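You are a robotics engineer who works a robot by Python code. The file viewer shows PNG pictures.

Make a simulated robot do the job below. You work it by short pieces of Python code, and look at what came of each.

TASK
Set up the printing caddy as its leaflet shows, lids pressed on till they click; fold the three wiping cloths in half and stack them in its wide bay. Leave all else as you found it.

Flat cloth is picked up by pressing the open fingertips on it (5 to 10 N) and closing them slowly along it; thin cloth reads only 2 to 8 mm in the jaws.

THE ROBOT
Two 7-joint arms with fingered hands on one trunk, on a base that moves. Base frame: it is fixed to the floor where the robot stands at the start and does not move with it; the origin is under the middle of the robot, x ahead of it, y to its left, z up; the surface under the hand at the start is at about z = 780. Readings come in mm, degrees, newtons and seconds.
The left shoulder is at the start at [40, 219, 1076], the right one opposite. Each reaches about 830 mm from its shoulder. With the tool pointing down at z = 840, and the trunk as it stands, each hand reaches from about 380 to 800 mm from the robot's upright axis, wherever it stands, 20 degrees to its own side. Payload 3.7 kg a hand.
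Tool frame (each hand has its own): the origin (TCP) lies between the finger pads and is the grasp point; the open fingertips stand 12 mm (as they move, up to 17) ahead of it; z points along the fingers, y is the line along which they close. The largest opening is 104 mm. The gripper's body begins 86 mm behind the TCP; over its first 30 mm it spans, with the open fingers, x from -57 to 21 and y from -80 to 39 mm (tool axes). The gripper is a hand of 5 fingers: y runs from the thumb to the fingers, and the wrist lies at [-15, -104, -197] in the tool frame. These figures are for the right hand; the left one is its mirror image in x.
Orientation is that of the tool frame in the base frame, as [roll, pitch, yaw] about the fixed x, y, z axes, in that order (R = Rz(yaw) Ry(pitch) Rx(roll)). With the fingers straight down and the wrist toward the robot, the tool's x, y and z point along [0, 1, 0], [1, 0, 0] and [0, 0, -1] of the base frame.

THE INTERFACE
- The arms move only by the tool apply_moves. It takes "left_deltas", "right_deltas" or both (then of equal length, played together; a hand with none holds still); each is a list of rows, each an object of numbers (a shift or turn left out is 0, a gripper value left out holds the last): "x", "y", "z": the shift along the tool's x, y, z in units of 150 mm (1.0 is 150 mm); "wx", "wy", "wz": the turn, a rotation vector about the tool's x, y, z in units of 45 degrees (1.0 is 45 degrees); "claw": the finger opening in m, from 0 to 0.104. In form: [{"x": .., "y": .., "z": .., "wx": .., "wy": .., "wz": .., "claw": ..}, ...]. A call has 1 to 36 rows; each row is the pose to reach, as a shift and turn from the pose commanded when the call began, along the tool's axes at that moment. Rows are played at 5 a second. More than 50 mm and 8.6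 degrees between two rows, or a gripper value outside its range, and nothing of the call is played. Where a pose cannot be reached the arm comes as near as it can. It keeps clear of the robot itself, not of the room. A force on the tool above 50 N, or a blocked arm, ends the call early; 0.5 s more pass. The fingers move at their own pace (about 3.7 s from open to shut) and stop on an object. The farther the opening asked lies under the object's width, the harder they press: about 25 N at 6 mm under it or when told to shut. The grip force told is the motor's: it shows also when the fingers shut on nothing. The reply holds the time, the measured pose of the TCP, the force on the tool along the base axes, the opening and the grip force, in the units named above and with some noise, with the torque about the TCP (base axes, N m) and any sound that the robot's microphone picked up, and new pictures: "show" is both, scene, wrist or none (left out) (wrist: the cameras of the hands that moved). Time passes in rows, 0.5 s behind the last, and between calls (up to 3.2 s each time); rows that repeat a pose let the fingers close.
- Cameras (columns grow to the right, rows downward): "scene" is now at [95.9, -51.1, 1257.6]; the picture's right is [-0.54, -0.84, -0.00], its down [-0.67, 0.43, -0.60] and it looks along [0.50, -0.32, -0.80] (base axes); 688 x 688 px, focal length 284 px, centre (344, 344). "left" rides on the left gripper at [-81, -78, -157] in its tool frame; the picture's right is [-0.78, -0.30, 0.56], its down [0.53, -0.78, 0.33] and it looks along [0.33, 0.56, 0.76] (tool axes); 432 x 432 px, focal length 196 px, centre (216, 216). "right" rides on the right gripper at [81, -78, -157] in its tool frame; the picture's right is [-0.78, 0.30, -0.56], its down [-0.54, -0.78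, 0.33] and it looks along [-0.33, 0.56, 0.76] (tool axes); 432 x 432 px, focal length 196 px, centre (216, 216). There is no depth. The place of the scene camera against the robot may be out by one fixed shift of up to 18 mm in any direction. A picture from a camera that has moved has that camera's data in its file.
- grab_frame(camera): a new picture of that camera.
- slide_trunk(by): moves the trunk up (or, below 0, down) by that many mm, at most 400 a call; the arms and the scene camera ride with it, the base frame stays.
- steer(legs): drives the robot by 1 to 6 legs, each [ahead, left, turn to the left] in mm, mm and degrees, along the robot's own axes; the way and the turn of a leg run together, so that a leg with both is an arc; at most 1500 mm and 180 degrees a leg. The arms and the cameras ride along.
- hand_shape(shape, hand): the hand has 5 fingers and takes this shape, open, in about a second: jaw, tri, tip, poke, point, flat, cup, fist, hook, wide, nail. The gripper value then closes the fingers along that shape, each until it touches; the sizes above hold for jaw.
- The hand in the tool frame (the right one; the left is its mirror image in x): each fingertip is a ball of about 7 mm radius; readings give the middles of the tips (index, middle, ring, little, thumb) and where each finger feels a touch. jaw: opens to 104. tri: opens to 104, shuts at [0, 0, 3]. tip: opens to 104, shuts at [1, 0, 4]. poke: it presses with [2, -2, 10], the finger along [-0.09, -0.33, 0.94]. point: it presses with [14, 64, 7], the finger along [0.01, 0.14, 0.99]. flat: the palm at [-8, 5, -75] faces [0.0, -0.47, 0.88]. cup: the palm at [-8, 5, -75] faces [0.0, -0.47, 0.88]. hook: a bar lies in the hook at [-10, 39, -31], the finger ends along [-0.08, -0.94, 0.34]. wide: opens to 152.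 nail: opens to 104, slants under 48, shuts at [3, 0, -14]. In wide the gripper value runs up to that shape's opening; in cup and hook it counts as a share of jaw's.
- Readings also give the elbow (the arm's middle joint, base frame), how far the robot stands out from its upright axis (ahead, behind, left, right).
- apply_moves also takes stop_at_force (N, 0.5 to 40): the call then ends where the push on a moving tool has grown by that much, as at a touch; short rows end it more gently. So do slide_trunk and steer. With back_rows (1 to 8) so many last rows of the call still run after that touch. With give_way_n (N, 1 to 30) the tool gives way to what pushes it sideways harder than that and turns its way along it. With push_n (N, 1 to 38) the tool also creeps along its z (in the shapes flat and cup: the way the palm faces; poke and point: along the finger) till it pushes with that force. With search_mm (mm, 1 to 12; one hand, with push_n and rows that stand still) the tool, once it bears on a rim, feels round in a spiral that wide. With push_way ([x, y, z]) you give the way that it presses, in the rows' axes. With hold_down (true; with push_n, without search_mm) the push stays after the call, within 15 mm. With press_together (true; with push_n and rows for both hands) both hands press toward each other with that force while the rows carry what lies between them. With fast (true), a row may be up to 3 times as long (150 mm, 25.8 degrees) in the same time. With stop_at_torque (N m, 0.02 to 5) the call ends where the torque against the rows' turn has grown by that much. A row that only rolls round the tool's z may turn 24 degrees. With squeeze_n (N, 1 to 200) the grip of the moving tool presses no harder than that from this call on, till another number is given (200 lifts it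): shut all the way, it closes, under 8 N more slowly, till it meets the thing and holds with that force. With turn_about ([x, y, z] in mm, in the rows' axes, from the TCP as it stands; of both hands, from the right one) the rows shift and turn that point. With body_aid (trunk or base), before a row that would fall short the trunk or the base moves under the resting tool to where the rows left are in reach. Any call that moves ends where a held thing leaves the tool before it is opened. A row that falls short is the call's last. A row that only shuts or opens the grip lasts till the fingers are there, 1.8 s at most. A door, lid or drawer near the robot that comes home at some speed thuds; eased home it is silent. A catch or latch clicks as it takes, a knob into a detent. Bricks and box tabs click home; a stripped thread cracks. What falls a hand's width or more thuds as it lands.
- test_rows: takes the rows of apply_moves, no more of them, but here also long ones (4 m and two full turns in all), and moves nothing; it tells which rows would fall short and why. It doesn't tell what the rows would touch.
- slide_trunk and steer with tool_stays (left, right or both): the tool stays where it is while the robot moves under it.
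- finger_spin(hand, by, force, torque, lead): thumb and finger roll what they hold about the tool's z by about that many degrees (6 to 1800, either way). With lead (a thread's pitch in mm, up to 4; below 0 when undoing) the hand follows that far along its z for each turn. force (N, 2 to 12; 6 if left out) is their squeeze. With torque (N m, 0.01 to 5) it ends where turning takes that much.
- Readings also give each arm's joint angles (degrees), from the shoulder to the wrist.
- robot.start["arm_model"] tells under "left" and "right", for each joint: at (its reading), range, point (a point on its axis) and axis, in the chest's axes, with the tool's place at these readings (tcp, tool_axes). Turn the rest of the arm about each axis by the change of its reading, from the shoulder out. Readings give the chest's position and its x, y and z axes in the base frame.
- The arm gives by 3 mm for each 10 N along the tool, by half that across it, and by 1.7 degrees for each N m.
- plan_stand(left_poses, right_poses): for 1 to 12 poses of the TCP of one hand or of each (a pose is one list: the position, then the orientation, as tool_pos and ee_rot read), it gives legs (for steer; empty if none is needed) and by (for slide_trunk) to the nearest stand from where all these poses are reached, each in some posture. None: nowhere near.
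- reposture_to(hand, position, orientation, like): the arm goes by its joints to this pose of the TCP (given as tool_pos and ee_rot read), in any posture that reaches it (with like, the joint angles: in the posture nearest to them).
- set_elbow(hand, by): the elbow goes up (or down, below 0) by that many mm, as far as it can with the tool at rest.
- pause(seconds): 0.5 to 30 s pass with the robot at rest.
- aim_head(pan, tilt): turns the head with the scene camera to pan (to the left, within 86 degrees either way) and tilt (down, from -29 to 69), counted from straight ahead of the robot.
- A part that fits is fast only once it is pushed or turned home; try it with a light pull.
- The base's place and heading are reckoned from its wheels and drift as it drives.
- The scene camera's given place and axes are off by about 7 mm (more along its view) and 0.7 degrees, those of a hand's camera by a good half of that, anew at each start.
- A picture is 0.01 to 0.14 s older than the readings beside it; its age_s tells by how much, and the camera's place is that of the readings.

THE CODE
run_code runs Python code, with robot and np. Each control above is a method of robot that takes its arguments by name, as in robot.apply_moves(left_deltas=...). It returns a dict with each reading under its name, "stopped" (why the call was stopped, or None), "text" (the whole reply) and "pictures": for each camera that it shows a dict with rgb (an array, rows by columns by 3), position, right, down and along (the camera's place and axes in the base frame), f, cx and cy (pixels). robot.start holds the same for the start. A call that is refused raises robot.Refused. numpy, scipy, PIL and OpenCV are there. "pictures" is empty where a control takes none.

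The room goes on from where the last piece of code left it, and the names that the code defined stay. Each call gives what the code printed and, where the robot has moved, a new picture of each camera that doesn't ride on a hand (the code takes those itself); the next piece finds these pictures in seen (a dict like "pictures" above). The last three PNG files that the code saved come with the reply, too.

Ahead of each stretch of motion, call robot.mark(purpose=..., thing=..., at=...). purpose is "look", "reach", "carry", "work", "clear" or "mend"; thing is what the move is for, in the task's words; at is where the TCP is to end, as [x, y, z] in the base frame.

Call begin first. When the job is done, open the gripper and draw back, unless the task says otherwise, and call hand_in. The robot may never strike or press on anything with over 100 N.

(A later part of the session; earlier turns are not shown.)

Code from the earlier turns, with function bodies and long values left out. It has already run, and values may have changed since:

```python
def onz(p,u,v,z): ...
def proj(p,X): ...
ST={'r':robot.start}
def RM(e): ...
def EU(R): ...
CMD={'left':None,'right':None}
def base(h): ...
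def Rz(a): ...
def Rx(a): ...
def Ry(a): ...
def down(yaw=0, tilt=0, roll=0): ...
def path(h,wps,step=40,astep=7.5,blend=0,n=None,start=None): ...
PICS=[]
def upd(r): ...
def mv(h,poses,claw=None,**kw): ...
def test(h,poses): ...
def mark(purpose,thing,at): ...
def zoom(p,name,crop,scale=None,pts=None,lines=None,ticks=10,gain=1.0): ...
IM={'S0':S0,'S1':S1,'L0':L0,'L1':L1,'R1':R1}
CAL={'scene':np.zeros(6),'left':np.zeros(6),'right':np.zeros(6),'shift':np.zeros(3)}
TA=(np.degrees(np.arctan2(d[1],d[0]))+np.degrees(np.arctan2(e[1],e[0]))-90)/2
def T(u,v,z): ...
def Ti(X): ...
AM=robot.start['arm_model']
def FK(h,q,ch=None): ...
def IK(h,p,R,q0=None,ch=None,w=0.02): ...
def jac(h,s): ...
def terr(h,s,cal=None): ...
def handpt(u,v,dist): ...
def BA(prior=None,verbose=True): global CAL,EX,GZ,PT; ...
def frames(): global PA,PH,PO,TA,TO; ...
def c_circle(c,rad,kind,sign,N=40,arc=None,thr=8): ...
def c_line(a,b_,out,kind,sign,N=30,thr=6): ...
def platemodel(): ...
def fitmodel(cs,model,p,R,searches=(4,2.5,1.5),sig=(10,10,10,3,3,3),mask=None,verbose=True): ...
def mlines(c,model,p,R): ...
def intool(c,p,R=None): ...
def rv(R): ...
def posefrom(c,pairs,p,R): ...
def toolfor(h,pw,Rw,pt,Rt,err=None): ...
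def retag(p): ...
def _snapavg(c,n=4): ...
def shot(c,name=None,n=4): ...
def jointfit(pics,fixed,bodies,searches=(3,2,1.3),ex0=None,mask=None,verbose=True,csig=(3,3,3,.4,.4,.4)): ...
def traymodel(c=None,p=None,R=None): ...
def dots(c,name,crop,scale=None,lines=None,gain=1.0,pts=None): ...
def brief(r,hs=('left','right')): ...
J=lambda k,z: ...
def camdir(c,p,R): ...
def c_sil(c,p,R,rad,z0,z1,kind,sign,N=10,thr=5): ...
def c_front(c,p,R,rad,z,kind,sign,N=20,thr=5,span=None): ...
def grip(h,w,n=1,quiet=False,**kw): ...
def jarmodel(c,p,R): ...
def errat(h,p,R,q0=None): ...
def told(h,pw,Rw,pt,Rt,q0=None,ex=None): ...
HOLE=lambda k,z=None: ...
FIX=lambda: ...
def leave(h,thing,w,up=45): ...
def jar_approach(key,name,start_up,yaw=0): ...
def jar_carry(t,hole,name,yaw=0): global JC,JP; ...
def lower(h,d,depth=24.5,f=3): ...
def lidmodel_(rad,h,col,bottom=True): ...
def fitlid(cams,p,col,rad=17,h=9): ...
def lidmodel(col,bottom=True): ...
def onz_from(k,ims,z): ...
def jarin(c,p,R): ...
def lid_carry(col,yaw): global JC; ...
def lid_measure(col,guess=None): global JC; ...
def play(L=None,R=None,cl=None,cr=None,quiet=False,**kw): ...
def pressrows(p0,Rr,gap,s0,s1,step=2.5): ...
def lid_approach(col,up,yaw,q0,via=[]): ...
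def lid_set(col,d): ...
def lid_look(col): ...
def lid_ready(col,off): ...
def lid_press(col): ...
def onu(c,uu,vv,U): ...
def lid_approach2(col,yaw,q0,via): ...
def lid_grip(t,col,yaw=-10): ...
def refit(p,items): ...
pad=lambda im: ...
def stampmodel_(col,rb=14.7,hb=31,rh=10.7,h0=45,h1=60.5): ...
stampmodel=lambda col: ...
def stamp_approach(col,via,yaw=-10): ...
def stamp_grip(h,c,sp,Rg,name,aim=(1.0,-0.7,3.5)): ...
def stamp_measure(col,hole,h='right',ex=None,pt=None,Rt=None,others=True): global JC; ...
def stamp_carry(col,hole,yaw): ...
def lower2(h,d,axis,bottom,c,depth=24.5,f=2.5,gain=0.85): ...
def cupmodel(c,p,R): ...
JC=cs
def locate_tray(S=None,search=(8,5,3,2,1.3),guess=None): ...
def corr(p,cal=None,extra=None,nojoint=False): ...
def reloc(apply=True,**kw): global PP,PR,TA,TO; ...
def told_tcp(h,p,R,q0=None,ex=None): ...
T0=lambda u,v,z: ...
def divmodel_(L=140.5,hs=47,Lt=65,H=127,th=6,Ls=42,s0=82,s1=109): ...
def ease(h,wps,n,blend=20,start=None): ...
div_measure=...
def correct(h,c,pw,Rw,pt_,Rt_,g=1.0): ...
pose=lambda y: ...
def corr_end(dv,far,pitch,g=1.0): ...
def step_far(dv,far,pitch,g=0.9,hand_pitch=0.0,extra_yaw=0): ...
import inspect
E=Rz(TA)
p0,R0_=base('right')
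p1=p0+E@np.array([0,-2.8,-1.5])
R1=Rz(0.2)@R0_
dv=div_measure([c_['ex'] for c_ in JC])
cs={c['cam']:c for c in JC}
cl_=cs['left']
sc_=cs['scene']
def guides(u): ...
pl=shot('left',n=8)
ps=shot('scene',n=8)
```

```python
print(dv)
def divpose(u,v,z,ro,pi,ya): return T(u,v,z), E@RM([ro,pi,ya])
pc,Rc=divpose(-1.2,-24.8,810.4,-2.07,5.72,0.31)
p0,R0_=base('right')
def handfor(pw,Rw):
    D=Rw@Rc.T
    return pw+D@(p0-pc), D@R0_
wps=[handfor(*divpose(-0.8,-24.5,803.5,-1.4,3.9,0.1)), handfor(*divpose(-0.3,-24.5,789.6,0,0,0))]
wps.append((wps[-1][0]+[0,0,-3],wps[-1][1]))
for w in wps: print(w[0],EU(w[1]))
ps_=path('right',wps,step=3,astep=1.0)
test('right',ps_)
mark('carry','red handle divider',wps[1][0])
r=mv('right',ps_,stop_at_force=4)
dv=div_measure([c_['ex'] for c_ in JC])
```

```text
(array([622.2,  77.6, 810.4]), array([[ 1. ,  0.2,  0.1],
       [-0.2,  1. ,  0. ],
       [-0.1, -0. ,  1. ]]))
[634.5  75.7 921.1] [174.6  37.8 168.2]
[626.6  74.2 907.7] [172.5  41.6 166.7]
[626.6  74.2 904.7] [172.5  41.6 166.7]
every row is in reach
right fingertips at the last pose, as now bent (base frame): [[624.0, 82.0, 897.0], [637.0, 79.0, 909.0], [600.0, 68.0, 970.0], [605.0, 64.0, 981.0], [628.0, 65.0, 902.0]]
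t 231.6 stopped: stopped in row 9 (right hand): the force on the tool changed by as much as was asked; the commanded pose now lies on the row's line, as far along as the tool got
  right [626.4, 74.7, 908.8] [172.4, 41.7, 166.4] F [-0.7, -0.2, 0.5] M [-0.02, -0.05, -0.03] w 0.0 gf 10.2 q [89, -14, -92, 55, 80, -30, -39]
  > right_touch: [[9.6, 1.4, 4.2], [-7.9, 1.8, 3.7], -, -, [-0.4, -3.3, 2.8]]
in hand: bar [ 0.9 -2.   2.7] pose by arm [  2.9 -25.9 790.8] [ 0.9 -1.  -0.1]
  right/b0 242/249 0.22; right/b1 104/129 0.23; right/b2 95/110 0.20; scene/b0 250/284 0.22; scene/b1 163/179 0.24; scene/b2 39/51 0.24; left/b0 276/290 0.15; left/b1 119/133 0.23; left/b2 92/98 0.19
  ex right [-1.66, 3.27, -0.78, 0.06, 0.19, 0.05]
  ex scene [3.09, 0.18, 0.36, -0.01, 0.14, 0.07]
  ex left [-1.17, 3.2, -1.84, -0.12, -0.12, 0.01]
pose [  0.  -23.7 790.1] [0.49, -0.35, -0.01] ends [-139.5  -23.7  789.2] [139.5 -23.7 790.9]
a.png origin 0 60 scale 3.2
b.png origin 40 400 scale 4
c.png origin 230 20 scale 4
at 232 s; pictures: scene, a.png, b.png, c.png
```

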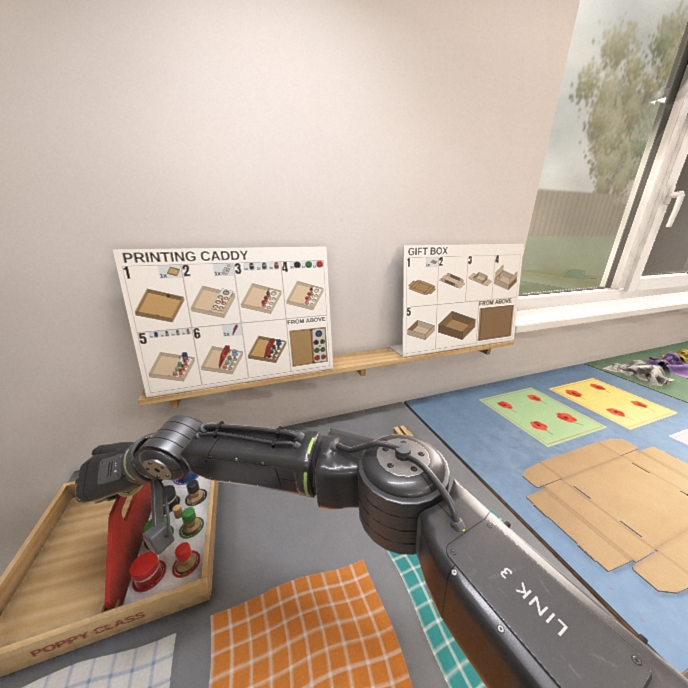

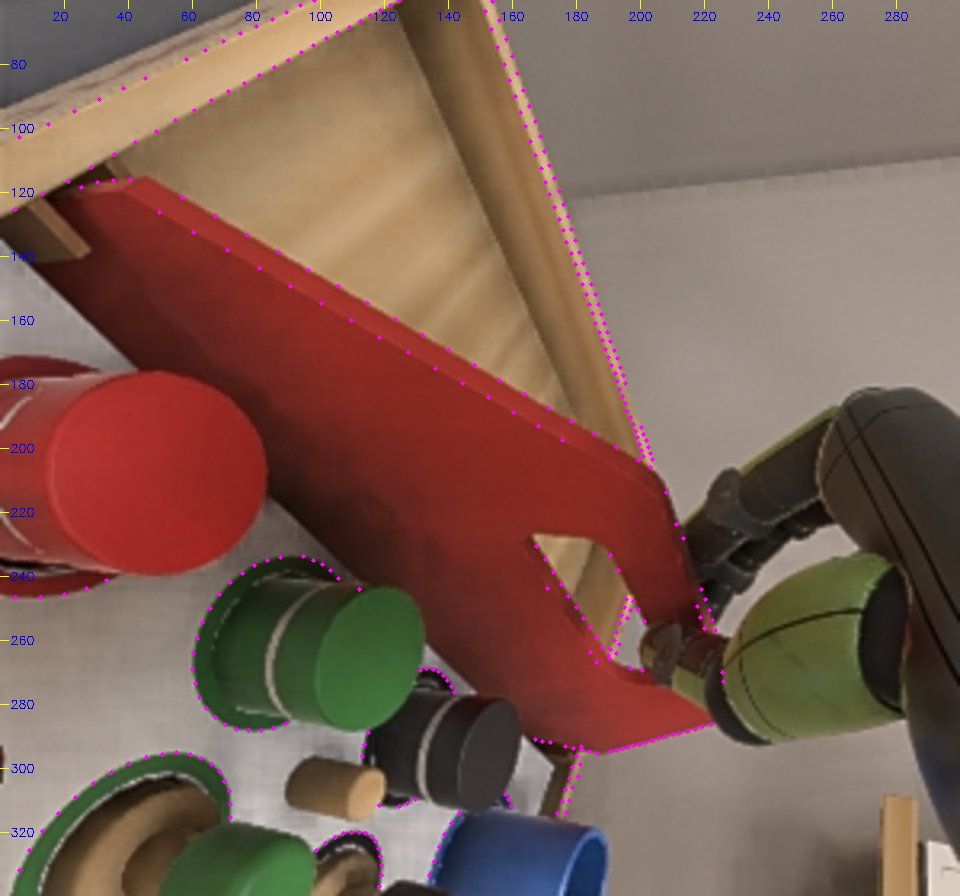

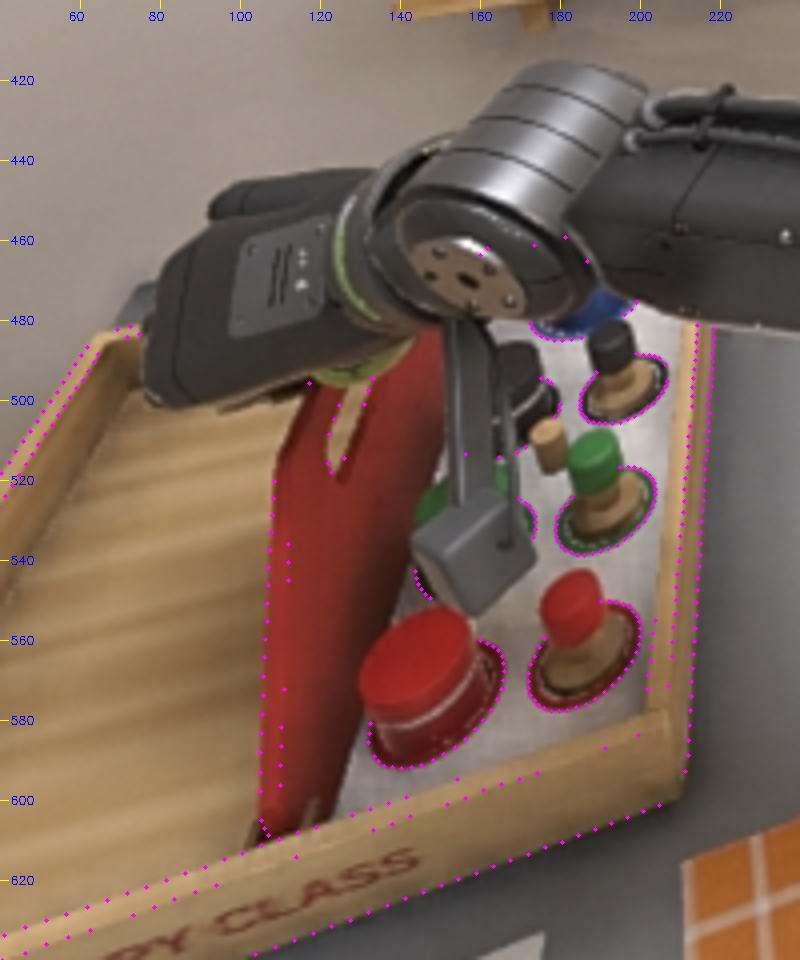

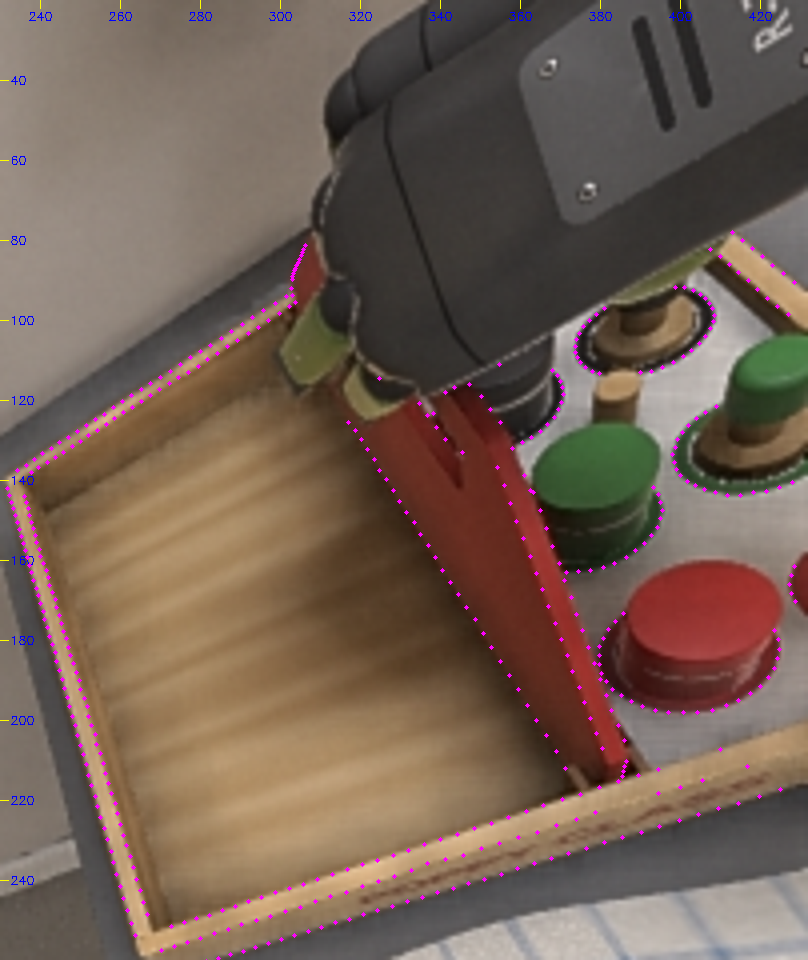

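```python
print(ST['r']['text'])
am=robot.start['arm_model']
for h in ('left','right'):
    print(h); 
    for k,v in am[h].items():
        if isinstance(v,list) and isinstance(v[0],dict):
            for j in v: print('  ',j)
        else: print('  ',k,v)
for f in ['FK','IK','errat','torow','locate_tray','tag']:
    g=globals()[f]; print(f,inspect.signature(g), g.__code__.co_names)
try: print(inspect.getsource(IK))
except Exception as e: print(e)
print(JC[0]['st']['left'].keys(), JC[0]['st']['left']['ch'])
q=ST['r']['right_joint angles']; print(FK('right',q))
```

```text
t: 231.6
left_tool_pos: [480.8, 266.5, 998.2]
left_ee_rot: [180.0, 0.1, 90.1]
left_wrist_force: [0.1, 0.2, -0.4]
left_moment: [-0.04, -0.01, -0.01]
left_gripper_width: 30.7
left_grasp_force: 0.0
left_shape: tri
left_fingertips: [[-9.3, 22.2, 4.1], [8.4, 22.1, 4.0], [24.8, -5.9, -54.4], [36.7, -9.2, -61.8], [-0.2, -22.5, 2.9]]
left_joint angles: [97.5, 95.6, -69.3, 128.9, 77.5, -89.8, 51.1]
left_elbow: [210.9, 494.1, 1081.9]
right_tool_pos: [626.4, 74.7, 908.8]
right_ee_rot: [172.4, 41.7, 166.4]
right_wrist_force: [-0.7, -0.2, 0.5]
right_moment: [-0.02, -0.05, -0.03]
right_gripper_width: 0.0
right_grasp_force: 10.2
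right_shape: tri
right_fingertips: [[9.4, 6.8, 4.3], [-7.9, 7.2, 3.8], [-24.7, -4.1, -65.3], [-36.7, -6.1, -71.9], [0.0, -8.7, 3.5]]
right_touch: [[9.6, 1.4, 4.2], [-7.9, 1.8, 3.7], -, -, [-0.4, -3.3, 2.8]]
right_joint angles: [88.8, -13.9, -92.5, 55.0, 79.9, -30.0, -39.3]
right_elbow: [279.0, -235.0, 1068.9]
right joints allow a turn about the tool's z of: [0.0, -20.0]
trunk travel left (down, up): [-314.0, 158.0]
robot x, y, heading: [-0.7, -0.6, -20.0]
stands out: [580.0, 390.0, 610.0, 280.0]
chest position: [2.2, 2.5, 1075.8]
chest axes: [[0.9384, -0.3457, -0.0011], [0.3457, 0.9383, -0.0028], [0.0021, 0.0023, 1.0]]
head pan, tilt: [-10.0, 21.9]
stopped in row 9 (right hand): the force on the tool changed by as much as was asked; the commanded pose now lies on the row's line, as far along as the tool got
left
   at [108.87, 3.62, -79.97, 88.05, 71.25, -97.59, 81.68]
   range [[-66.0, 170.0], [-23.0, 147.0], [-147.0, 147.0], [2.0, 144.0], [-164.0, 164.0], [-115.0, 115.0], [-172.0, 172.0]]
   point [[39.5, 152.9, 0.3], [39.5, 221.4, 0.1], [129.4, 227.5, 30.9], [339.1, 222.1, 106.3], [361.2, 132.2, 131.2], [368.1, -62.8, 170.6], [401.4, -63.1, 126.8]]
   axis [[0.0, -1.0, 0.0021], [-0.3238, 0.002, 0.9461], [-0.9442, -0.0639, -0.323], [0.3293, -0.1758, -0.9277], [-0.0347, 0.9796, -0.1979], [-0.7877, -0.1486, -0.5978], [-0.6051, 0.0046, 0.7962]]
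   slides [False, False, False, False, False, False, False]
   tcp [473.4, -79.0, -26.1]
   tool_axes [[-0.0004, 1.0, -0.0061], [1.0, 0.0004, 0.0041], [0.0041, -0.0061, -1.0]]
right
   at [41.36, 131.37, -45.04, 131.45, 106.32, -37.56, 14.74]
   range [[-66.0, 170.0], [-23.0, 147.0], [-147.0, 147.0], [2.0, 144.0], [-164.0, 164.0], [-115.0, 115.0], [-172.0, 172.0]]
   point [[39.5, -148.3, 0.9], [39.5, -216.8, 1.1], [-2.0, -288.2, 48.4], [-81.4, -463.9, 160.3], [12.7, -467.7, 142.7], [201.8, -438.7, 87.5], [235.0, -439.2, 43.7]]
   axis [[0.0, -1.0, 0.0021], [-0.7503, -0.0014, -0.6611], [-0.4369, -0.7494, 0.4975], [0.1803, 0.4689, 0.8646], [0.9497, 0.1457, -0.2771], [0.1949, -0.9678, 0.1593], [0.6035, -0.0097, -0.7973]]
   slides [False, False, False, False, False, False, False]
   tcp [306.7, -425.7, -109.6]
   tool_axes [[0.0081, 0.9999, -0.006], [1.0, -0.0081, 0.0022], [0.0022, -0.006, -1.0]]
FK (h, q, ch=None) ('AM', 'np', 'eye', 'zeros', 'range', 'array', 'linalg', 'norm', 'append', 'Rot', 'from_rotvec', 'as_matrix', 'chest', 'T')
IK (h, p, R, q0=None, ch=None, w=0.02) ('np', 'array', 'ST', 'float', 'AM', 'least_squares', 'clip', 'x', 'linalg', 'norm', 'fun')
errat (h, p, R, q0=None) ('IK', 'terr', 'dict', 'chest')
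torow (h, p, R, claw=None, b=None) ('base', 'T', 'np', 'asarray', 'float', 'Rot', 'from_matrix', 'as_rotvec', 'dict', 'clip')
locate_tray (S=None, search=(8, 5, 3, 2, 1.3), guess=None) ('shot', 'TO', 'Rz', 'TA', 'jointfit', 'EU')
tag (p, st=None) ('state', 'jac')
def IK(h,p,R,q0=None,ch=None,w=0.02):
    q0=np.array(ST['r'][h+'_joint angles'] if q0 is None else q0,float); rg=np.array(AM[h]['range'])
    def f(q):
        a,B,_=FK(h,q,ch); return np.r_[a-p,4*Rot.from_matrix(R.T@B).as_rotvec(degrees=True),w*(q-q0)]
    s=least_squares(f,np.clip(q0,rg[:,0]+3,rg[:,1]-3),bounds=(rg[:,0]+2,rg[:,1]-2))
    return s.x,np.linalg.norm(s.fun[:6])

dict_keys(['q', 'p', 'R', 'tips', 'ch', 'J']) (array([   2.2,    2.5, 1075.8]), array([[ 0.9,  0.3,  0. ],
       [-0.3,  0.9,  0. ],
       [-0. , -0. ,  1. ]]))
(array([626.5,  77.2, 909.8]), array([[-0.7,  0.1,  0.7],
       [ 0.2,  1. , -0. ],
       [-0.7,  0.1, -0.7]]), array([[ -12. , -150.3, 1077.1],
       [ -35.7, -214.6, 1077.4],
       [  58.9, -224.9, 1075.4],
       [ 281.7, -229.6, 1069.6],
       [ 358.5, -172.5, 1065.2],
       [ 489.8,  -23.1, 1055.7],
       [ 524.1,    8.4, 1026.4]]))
at 232 s; pictures: none, as the robot has not moved
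```

```python
for k,p in IM.items():
    print(k,p['cam'],np.round(p['position']),np.round(p['along'],2))
print(len(PICS))
seen_=set()
for i,p in enumerate(PICS):
    if p['cam']=='scene':
        key=tuple(np.round(p['along'],1))
        if key not in seen_: seen_.add(key); print(i,np.round(p['position']),np.round(p['along'],2))
```

```text
S0 scene [  96.  -51. 1258.] [ 0.5 -0.3 -0.8]
S1 scene [ 135.  -21. 1316.] [ 0.9 -0.2 -0.4]
L0 left [ 396. -164. 1206.] [ 0.6  0.3 -0.8]
L1 left [ 401.  180. 1187.] [ 0.6  0.3 -0.8]
R1 right [ 229. -347. 1122.] [ 0.6 -0.3 -0.8]
R2 right [ 488. -314. 1008.] [ 0.5  0.5 -0.8]
S2 scene [ 138.  -20. 1315.] [ 0.9 -0.2 -0.4]
R3 right [ 486. -314.  954.] [ 0.5  0.5 -0.8]
R4 right [ 486. -314. 1039.] [ 0.5  0.5 -0.8]
S4 scene [ 138.  -20. 1315.] [ 0.9 -0.2 -0.4]
R5 right [616. 159. 994.] [ 0.1 -0.8 -0.6]
S5 scene [ 138.  -17. 1315.] [ 0.9 -0.2 -0.4]
L5 left [ 402.  181. 1186.] [ 0.6  0.3 -0.8]
R6 right [464. -52. 987.] [ 0.7  0.5 -0.6]
S6 scene [ 138.  -19. 1315.] [ 0.9 -0.2 -0.4]
L6 left [ 402.  181. 1186.] [ 0.6  0.3 -0.8]
R7 right [470. -54. 969.] [ 0.7  0.5 -0.6]
S7 scene [ 138.  -19. 1315.] [ 0.9 -0.2 -0.4]
L7 left [ 402.  181. 1186.] [ 0.6  0.3 -0.8]
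R8 right [470. -52. 949.] [ 0.7  0.5 -0.6]
S8 scene [ 138.  -19. 1315.] [ 0.9 -0.2 -0.4]
R9 right [ 378. -199. 1009.] [ 0.6 -0.3 -0.8]
S9 scene [ 137.  -20. 1314.] [ 0.9 -0.2 -0.4]
L9 left [ 402.  180. 1186.] [ 0.6  0.3 -0.8]
R10 right [ 382. -197.  978.] [ 0.6 -0.3 -0.8]
R11 right [ 571.  112. 1021.] [ 0.6 -0.3 -0.8]
S11 scene [ 139.  -18. 1314.] [ 0.9 -0.2 -0.4]
L11 left [ 402.  180. 1186.] [ 0.6  0.3 -0.8]
17
0 [ 135.  -21. 1316.] [ 0.9 -0.2 -0.4]
16 [ 122.  -66. 1315.] [ 0.8 -0.5 -0.4]
at 232 s; pictures: none, as the robot has not moved
```

```python
zoom(IM['S0'],'a.png',(0,0,688,688),scale=1.5,ticks=50)
pl=shot('left'); zoom(pl,'b.png',(0,0,432,432),scale=2.3,ticks=50)
pr=shot('right'); zoom(pr,'c.png',(0,0,432,432),scale=2.3,ticks=50)
```

```text
a.png origin 0 0 scale 1.5
b.png origin 0 0 scale 2.3
c.png origin 0 0 scale 2.3
at 232 s; pictures: a.png, b.png, c.png
```

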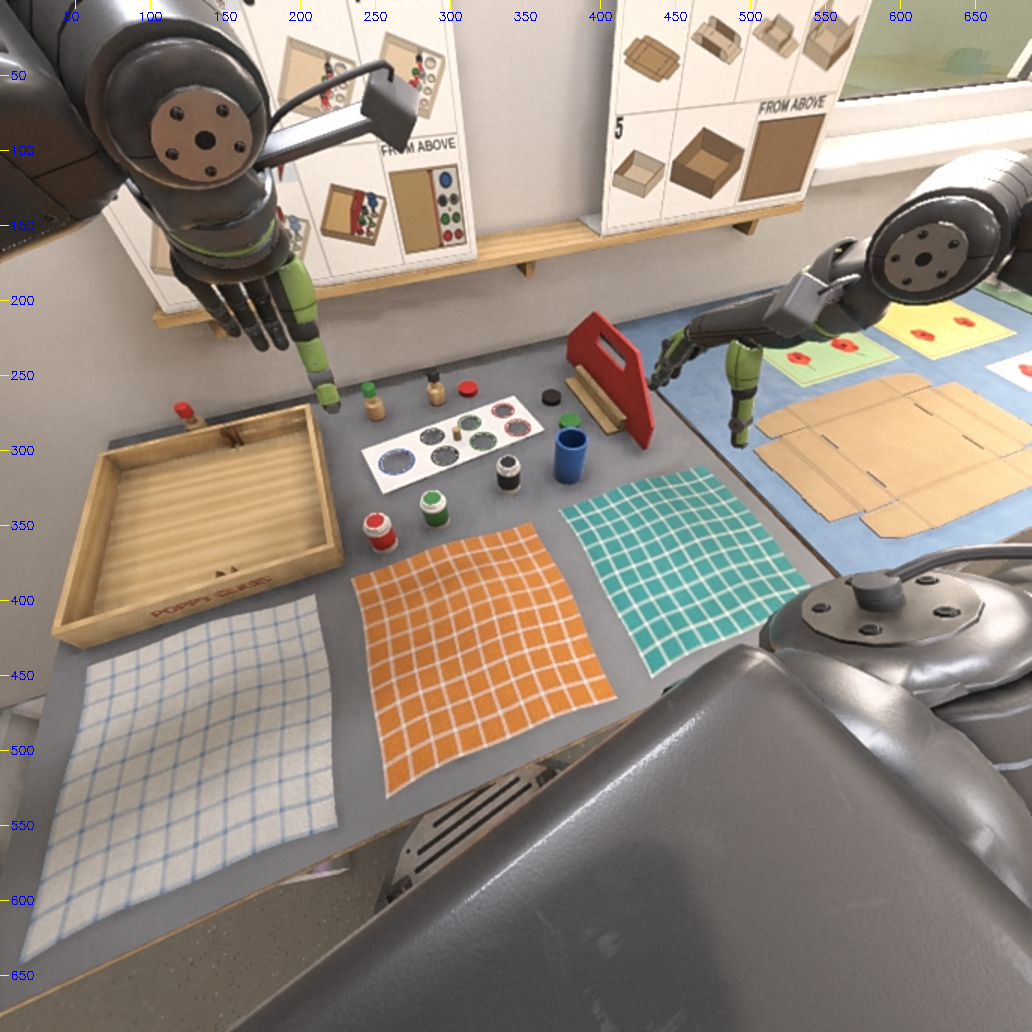

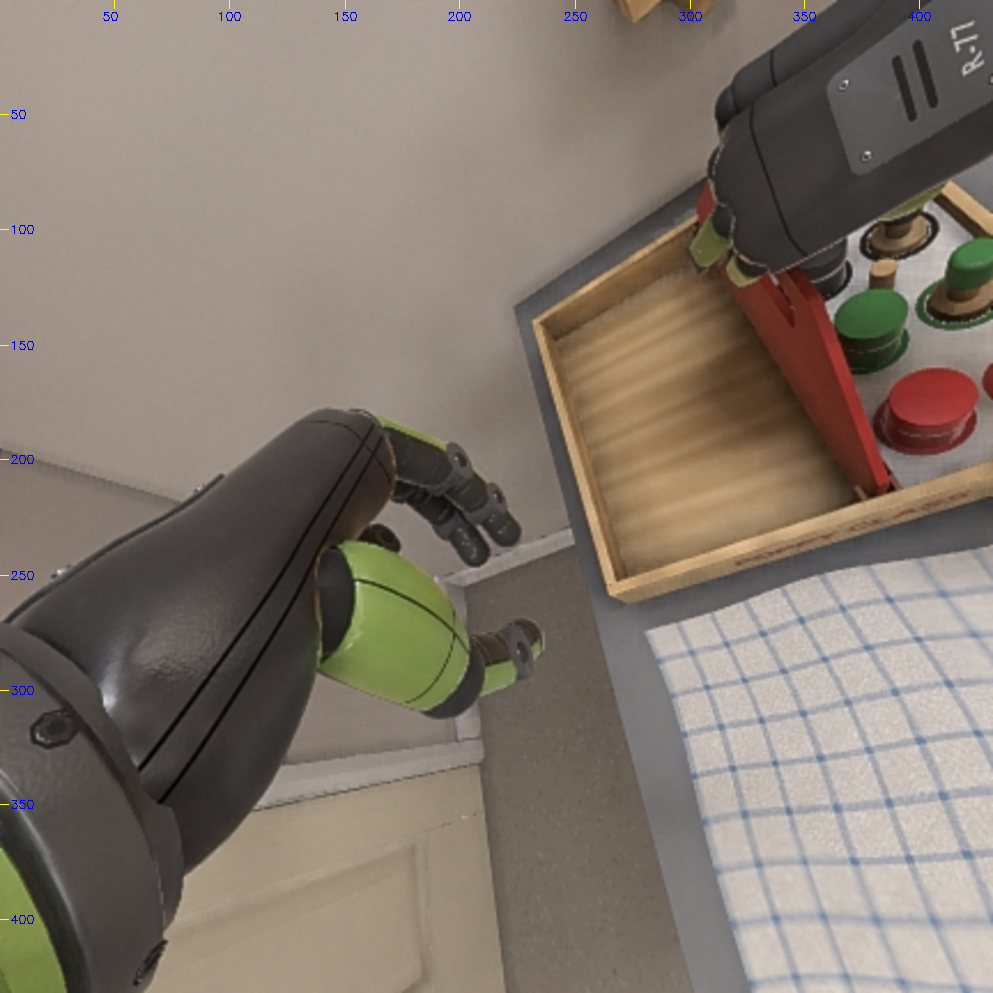

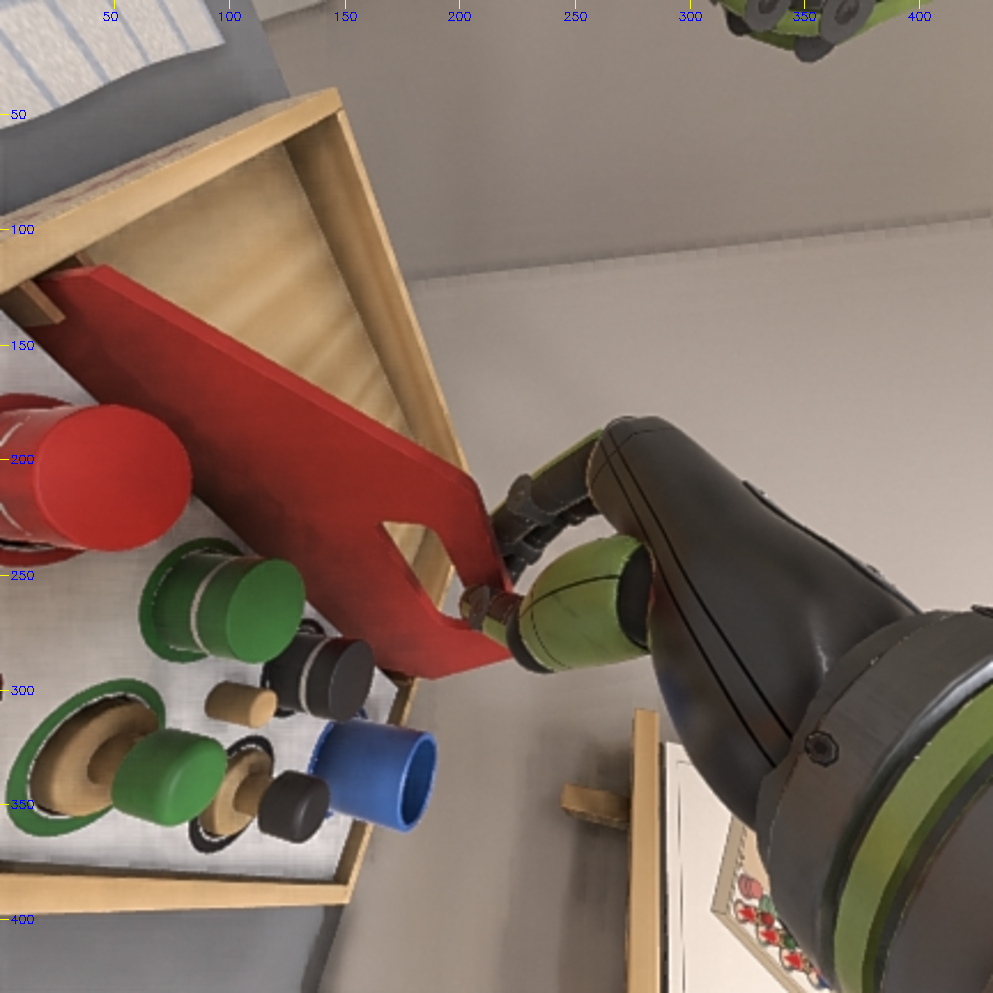

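```python
cl_=corr(pl,CAL)
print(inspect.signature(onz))
for uv in [(203,255),(248,237),(210,332),(219,430)]:
    print(uv,Ti(onz(cl_,uv,0)))
s0=IM['S0']
zoom(s0,'a.png',(150,470,420,640),scale=4.8,gain=1.6)
c0=corr(s0,CAL) if 'st' in s0 else s0
for uv in [(186,588),(230,585),(233,572),(250,605),(262,560),(300,525),(365,505)]:
    print(uv,[np.round(Ti(onz(c0,uv,z))) for z in (0,250,500,740)])
```

```text
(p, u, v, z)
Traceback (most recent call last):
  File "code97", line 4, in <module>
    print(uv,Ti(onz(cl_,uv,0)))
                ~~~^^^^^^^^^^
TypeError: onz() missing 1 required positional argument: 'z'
at 232 s; pictures: none, as the robot has not moved
```

```python
for uv in [(203,255),(248,237),(210,332),(219,430)]:
    print(uv,Ti(onz(cl_,*uv,0)))
s0=IM['S0']
zoom(s0,'a.png',(150,470,420,640),scale=4.8,gain=1.6)
c0=corr(s0,CAL) if 'st' in s0 else s0
for uv in [(186,588),(230,585),(233,572),(250,605),(262,560),(300,525),(365,505)]:
    print(uv,[np.round(Ti(onz(c0,*uv,z))) for z in (0,250,500,740)])
```

```text
(203, 255) [231.5 855.8   0. ]
(248, 237) [236.8 479.6   0. ]
(210, 332) [-261.7  878.2    0. ]
(219, 430) [-702.8  897.6    0. ]
a.png origin 150 470 scale 4.8
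(186, 588) [array([-367.,  282.,    0.]), array([-393.,  177.,  250.]), array([-419.,   71.,  500.]), array([-444.,  -30.,  740.])]
(230, 585) [array([-416.,  143.,    0.]), array([-432.,   65.,  250.]), array([-449.,  -13.,  500.]), array([-465.,  -88.,  740.])]
(233, 572) [array([-385.,  127.,    0.]), array([-407.,   52.,  250.]), array([-430.,  -23.,  500.]), array([-452.,  -94.,  740.])]
(250, 605) [array([-492.,   89.,    0.]), array([-494.,   22.,  250.]), array([-495.,  -46.,  500.]), array([-496., -110.,  740.])]
(262, 560) [array([-390.,   27.,    0.]), array([-412.,  -29.,  250.]), array([-433.,  -84.,  500.]), array([-454., -136.,  740.])]
(300, 525) [array([-341., -129.,    0.]), array([-372., -154.,  250.]), array([-403., -178.,  500.]), array([-433., -201.,  740.])]
(365, 505) [array([-374., -384.,    0.]), array([-399., -358.,  250.]), array([-424., -332.,  500.]), array([-447., -307.,  740.])]
at 232 s; pictures: a.png
```

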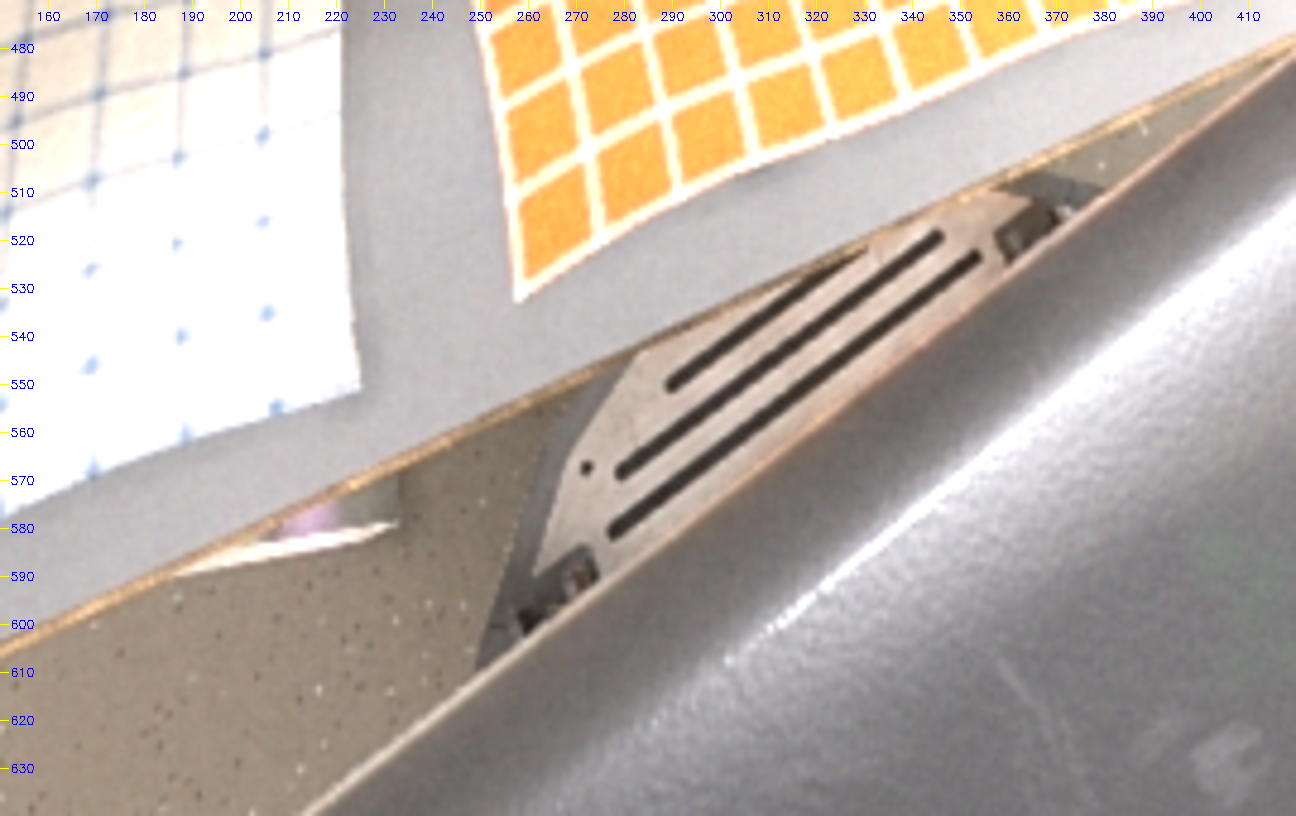

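```python
def Rt_(head,tilt,roll=0):
    # tray-frame orientation: closing direction 'head' (deg), wrist tilted toward -u by tilt, roll about u
    return Rx(roll)@Ry(-tilt)@down(head)
WR={'left':np.array([15,-104,-197.]),'right':np.array([-15,-104,-197.])}
def wristinfo(h,p,R,st):
    au,av,hd=st; w=p+R@WR[h]; s=1 if h=='left' else -1
    d=Rz(-hd)@(w-np.array([au,av,0]))-np.array([40,219*s,0]); 
    return np.hypot(d[0],d[1]), np.degrees(np.arctan2(-s*d[1],d[0])), w[2]
def room(st):
    au,av,hd=st; th=np.radians(hd)
    if au+110*np.cos(th)+150*abs(np.sin(th))+18>-451: return False
    for leg in [(-415,125),(-415,160),(-300,125),(-200,125)]:
        d=Rz(-hd)@np.array([leg[0]-au,leg[1]-av,0])
        if d[0]<200+30 and abs(d[1])<280+25: return False
    return True
res=[]
for name,(hf,ha),(hn,hb) in [('a',('left',-90),('right',90)),('b',('right',90),('left',-90)),('c',('right',90),('left',90)),('d',('left',-90),('right',-90))]:
  for tf,tn in [(0,0),(15,0),(25,0),(25,15),(35,20),(45,30)]:
    best=None
    for hd in range(-50,55,5):
        for av in range(-400,460,20):
            for au in range(-560,-800,-10):
                if room((au,av,hd)): break
            st=(au,av,hd); sc=[]
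            for v,z in ((20,905),(118,825)):
                a=wristinfo(hf,np.array([95,v,z]),Rt_(ha,tf),st); b=wristinfo(hn,np.array([-95,v,z]),Rt_(hb,tn),st)
                sc+= [a[0]-605,b[0]-605,(a[1]-43)*5,(b[1]-43)*5]
            m=max(sc)
            if best is None or m<best[0]: best=(round(m),st,np.round(sc))
    print(name,tf,tn,best)
```

```text
a 0 0 (61, (-610, -160, -10), array([  42.,    2., -298.,  -18.,   61.,   56., -340.,   19.]))
a 15 0 (21, (-580, -180, 0), array([  -0.,  -47., -255.,  -43.,   21.,   13., -300.,   -5.]))
a 25 0 (13, (-580, -180, 0), array([ -33.,  -47., -258.,  -43.,  -11.,   13., -305.,   -5.]))
a 25 15 (-11, (-640, 240, -30), array([ -11.,  -11., -221., -120.,  -51.,  -21., -266.,  -73.]))
a 35 20 (-28, (-660, 180, -25), array([ -28.,  -35., -218., -114.,  -61.,  -35., -266.,  -65.]))
a 45 30 (-59, (-640, 240, -30), array([ -62.,  -59., -206., -125., -106.,  -70., -255.,  -74.]))
b 0 0 (31, (-640, 60, 25), array([  17.,   30., -323.,  -21.,   31.,   14., -278.,  -65.]))
b 15 0 (-2, (-630, 40, 20), array([ -25.,   -2., -281.,  -50.,   -6.,  -16., -235.,  -97.]))
b 25 0 (-14, (-620, 0, 15), array([ -43.,  -38., -230.,  -90.,  -14.,  -47., -183., -140.]))
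b 25 15 (-37, (-630, 40, 20), array([ -58.,  -52., -279.,  -44.,  -37.,  -68., -230.,  -95.]))
b 35 20 (-53, (-630, 0, 20), array([ -82.,  -77., -255.,  -63.,  -53.,  -86., -205., -116.]))
b 45 30 (-71, (-630, -20, 20), array([-105., -112., -241.,  -71.,  -71., -118., -190., -128.]))
c 0 0 (48, (-640, -60, 30), array([  18.,   43., -297.,   41.,   48.,   15., -255.,   -2.]))
c 15 0 (17, (-620, 0, 15), array([ -10.,    5., -233.,   10.,   17.,  -38., -189.,  -33.]))
c 25 0 (1, (-620, -40, 15), array([ -33.,  -14., -210.,   -6.,    1.,  -51., -166.,  -52.]))
c 25 15 (6, (-620, -40, 15), array([ -33.,  -58., -210.,    6.,    1.,  -99., -166.,  -43.]))
c 35 20 (-8, (-620, -80, 15), array([ -50.,  -91., -186.,  -10.,   -8., -126., -142.,  -63.]))
c 45 30 (-13, (-620, -80, 10), array([ -56., -135., -155.,  -21.,  -13., -173., -111.,  -78.]))
d 0 0 (55, (-650, 240, -35), array([  55.,   34., -268.,   -1.,   21.,   54., -309.,   41.]))
d 15 0 (28, (-640, 260, -30), array([  28.,    4., -221.,  -30.,  -13.,   24., -262.,   14.]))
d 25 0 (14, (-640, 240, -25), array([   9.,  -10., -195.,  -42.,  -33.,   14., -238.,    3.]))
d 25 15 (11, (-640, 280, -30), array([  10.,  -48., -205.,  -37.,  -36.,  -30., -247.,   11.]))
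d 35 20 (1, (-640, 240, -20), array([   1.,  -94., -162.,  -57.,  -42.,  -65., -205.,   -5.]))
d 45 30 (-9, (-630, 280, -20), array([  -9., -140., -136.,  -76.,  -60., -117., -178.,  -18.]))
at 232 s; pictures: none, as the robot has not moved
```

```python
def chest_at(st,z=1075.8): return (np.array([st[0],st[1],z]),Rz(st[2]))
def multiIK(h,p,R,ch,n=14,seed=0):
    rg=np.array(AM[h]['range']); rs=np.random.RandomState(seed); out=[]
    for i in range(n):
        q0=np.array(ST['r'][h+'_joint angles']) if i==0 else rs.uniform(rg[:,0]*0.7,rg[:,1]*0.7)
        q,e=IK(h,p,R,q0,ch,w=0.002)
        if e<1: out.append(q)
    return out
def elbow(h,q,ch): return FK(h,q,ch)[2][3]
def hR(h,tilt,roll=0): return Rt_(90 if h=='right' else -90,tilt,-roll)
SP=(-645,20,20); SK=(-790,-50,20)
seq={'right':[(SK,(-200,17,900),25,0),(SK,(-200,17,792),25,0),(SK,(-200,17,980),25,0),(SP,(100,5,900),25,10),(SP,(100,55,860),25,20),(SP,(100,98,825),25,25),(SP,(90,125,900),25,25)],
     'left':[(SK,(-400,17,900),15,0),(SK,(-400,17,792),15,0),(SK,(-400,17,980),15,0),(SP,(-100,5,900),15,10),(SP,(-100,55,860),15,20),(SP,(-100,98,825),15,25),(SP,(-110,125,900),15,25)]}
for h in seq:
    q=np.array(ST['r'][h+'_joint angles'])
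    for st,p,t,ro in seq[h]:
        ch=chest_at(st); q,e=IK(h,np.array(p,float),hR(h,t,ro),q,ch)
        print(h,p,np.round(q),round(e,1),'elbow',np.round(elbow(h,q,ch)),np.round(wristinfo(h,np.array(p,float),hR(h,t,ro),st)))
print(hR('right',25,25))
```

```text
right (-200, 17, 900) [ 95.  45. -96.  96.  84. -45. -23.] 0.0 elbow [-384. -357. 1098.] [ 436.    1. 1085.]
right (-200, 17, 792) [  84.   44. -100.   93.   72.  -34.  -20.] 0.0 elbow [-382. -349. 1048.] [436.   1. 977.]
right (-200, 17, 980) [101.  44. -90.  94.  91. -54. -26.] 0.0 elbow [-386. -354. 1125.] [ 436.    1. 1165.]
right (100, 5, 900) [ 91.  32. -86.  48. 100. -61. -68.] 0.0 elbow [-220. -219. 1082.] [ 573.   -9. 1100.]
right (100, 55, 860) [ 90.  18. -91.  34.  95. -62. -67.] 0.0 elbow [-218. -137. 1075.] [ 595.   -1. 1069.]
right (100, 98, 825) [ 86.  -0. -91.   8.  94. -61. -76.] 5.7 elbow [-244.  -41. 1056.] [ 618.    4. 1037.]
right (90, 125, 900) [ 93.  -3. -90.   8.  93. -67. -73.] 7.2 elbow [-250.  -28. 1094.] [ 620.    7. 1112.]
left (-400, 17, 900) [ 79.  22. -74. 107.  89. -65. -32.] 0.0 elbow [-583.  366. 1025.] [ 394.   27. 1094.]
left (-400, 17, 792) [ 68.  23. -82. 105.  79. -56. -38.] 0.0 elbow [-600.  364.  968.] [394.  27. 986.]
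left (-400, 17, 980) [ 88.  20. -69. 104.  97. -71. -31.] 0.0 elbow [-573.  360. 1070.] [ 394.   27. 1174.]
left (-100, 5, 900) [ 79.  -5. -69.  57.  98. -63. -61.] 0.0 elbow [-377.  303. 1021.] [ 555.   30. 1073.]
left (-100, 55, 860) [ 69.   3. -63.  59. 104. -61. -73.] 0.0 elbow [-401.  341.  970.] [ 546.   22. 1007.]
left (-100, 98, 825) [ 63.   6. -58.  54. 109. -64. -84.] 0.0 elbow [-418.  356.  943.] [547.  16. 957.]
left (-110, 125, 900) [ 69.  12. -57.  63. 111. -68. -76.] 0.0 elbow [-421.  388.  973.] [ 539.   13. 1032.]
[[-0.9  0.   0.4]
 [-0.2  0.9 -0.4]
 [-0.4 -0.4 -0.8]]
at 232 s; pictures: none, as the robot has not moved
```

```python
def odo():
    r=ST['r']; k=[k for k in r if k.startswith('robot x')][0]; return np.array(r[k],float)
def relp(p,R=None,o=None):
    """robot-relative -> base frame"""
    o=odo() if o is None else o; P_=Rz(o[2])@np.array(p,float)+[o[0],o[1],0]
    return P_ if R is None else (P_,Rz(o[2])@R)
print(odo())
CMD['right']=None
p0,R0_=base('right')
pe,Re=relp([560,-170,990],Rz(-20)@hR('right',30))
ps_=ease('right',[(p0+[0,0,65],R0_),(pe,Re)],15,blend=30)
print(np.round([Ti(p) for p,_ in ps_]))
test('right',ps_)
mark('clear','red handle divider',pe)
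r=grip('right',32)
r=mv('right',ps_)
pl=shot('left'); ps=shot('scene')
zoom(pl,'a.png',(220,20,432,280),scale=3.8); zoom(ps,'b.png',(0,420,260,688),scale=3.8)
```

```text
[ -0.7  -0.6 -20. ]
[[   3.  -27.  922.]
 [   3.  -27.  946.]
 [   1.  -43.  972.]
 [  -7.  -83.  976.]
 [ -14. -123.  977.]
 [ -22. -164.  979.]
 [ -29. -204.  980.]
 [ -36. -244.  982.]
 [ -44. -284.  983.]
 [ -51. -326.  985.]
 [ -59. -366.  986.]
 [ -66. -406.  988.]
 [ -72. -438.  989.]
 [ -76. -462.  990.]
 [ -79. -475.  990.]]
every row is in reach
right fingertips at the last pose, as now bent (base frame): [[467.0, -344.0, 981.0], [479.0, -353.0, 989.0], [456.0, -348.0, 1059.0], [461.0, -355.0, 1069.0], [463.0, -360.0, 986.0]]
t 233.1 stopped: None
  right [626.4, 74.7, 908.8] [172.4, 41.7, 166.4] F [-0.7, -0.1, 0.6] M [-0.03, -0.05, -0.04] w 31.8 gf 0.0 q [89, -14, -92, 55, 80, -30, -39]
  > right_mean force: [-0.73, -0.12, 0.55]
t 237.3 stopped: None
  right [467.2, -351.8, 988.6] [-179.9, 29.8, 140.2] F [-0.3, 0.0, 0.2] M [-0.01, -0.04, 0.0] w 31.8 gf 0.1 q [104, 51, -91, 102, 87, -53, -25]
a.png origin 220 20 scale 3.8
b.png origin 0 420 scale 3.8
at 237 s; pictures: scene, a.png, b.png
```

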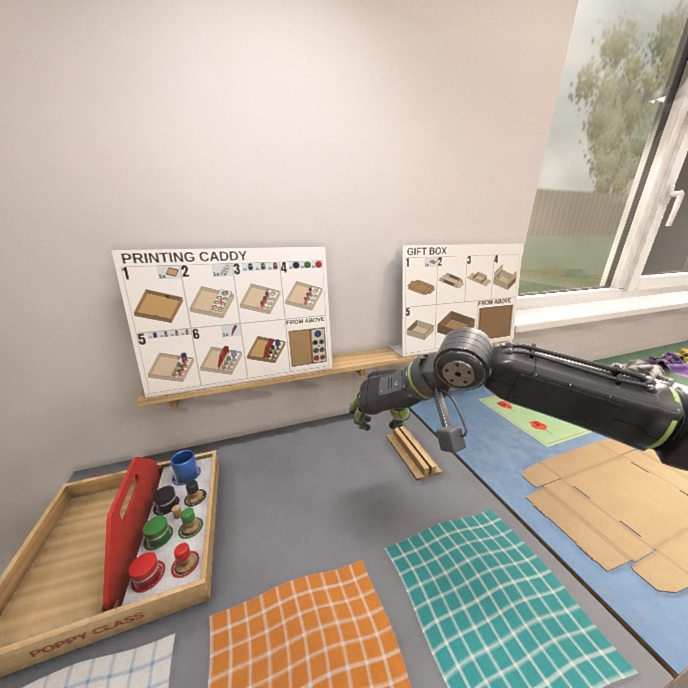

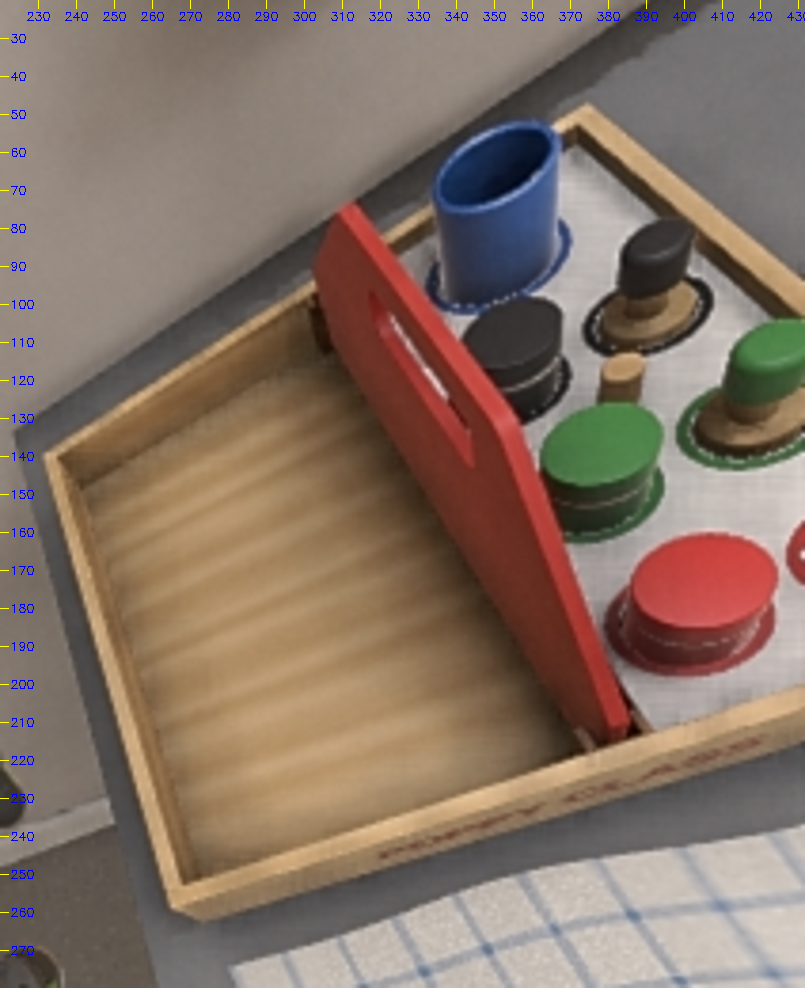

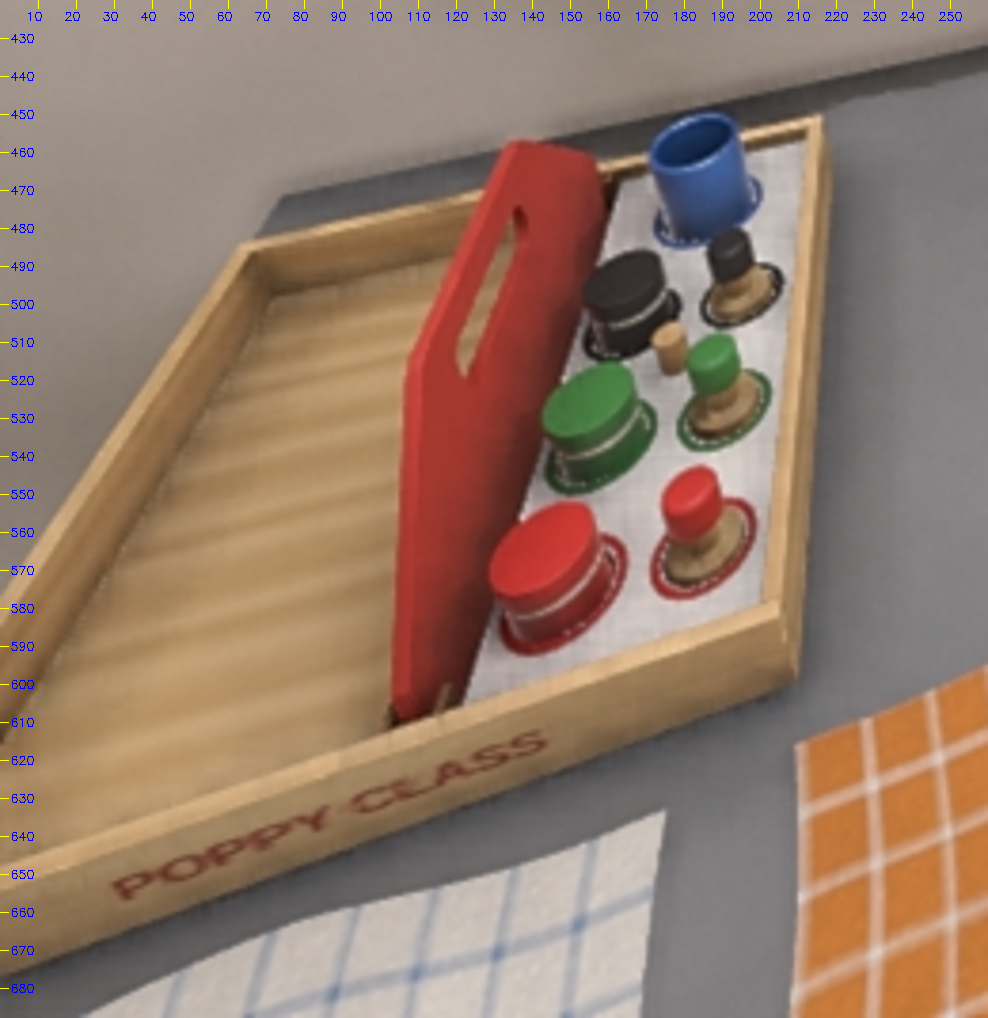

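```python
def stand_now():
    o=odo(); a=Ti([o[0],o[1],0]); return np.array([a[0],a[1],o[2]-TA])
def leg(a,b):
    d=(Rz(-a[2])@np.array([b[0]-a[0],b[1]-a[1],0]))[:2]; th=np.radians(b[2]-a[2])
    if abs(th)>1e-4:
        V=np.array([[np.sin(th),-(1-np.cos(th))],[1-np.cos(th),np.sin(th)]])/th; d=np.linalg.solve(V,d)
    return [float(d[0]),float(d[1]),float(np.degrees(th))]
def goto(*sts,**kw):
    a=stand_now(); legs=[]
    for b in sts: legs.append(leg(a,b)); a=b
    print('legs',np.round(legs,1)); r=upd(robot.steer(legs=legs,**kw)); CMD['left']=CMD['right']=None
    brief(r); print('stand',np.round(stand_now(),1)); return r
print(stand_now())
SK=(-790,-50,20)
mark('reach','white wiping cloth',T(-206,-18,990))
r=goto(SK)
r=upd(robot.aim_head(pan=5,tilt=48))
S_=shot('scene','SK1')
zoom(S_,'a.png',(0,0,688,688),scale=1.5,ticks=50)
```

```text
[-600.9 -210.4  -10. ]
legs [[-176.3  178.4   30. ]]
t 239.7 stopped: None
  left [124.5, 658.8, 998.5] [179.9, 0.1, 119.9] F [-0.7, 0.2, -0.2] M [-0.03, -0.11, -0.02] w 30.7 gf 0.0 q [97, 96, -70, 129, 78, -89, 51]
  right [420.0, 116.1, 989.1] [-179.9, 29.9, 170.1] F [-0.5, -0.4, 0.4] M [0.04, -0.06, 0.01] w 31.8 gf 0.1 q [104, 51, -91, 102, 87, -53, -25]
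stand [-792.5  -53.2   19.3]
a.png origin 0 0 scale 1.5
at 241 s; pictures: scene, a.png
```

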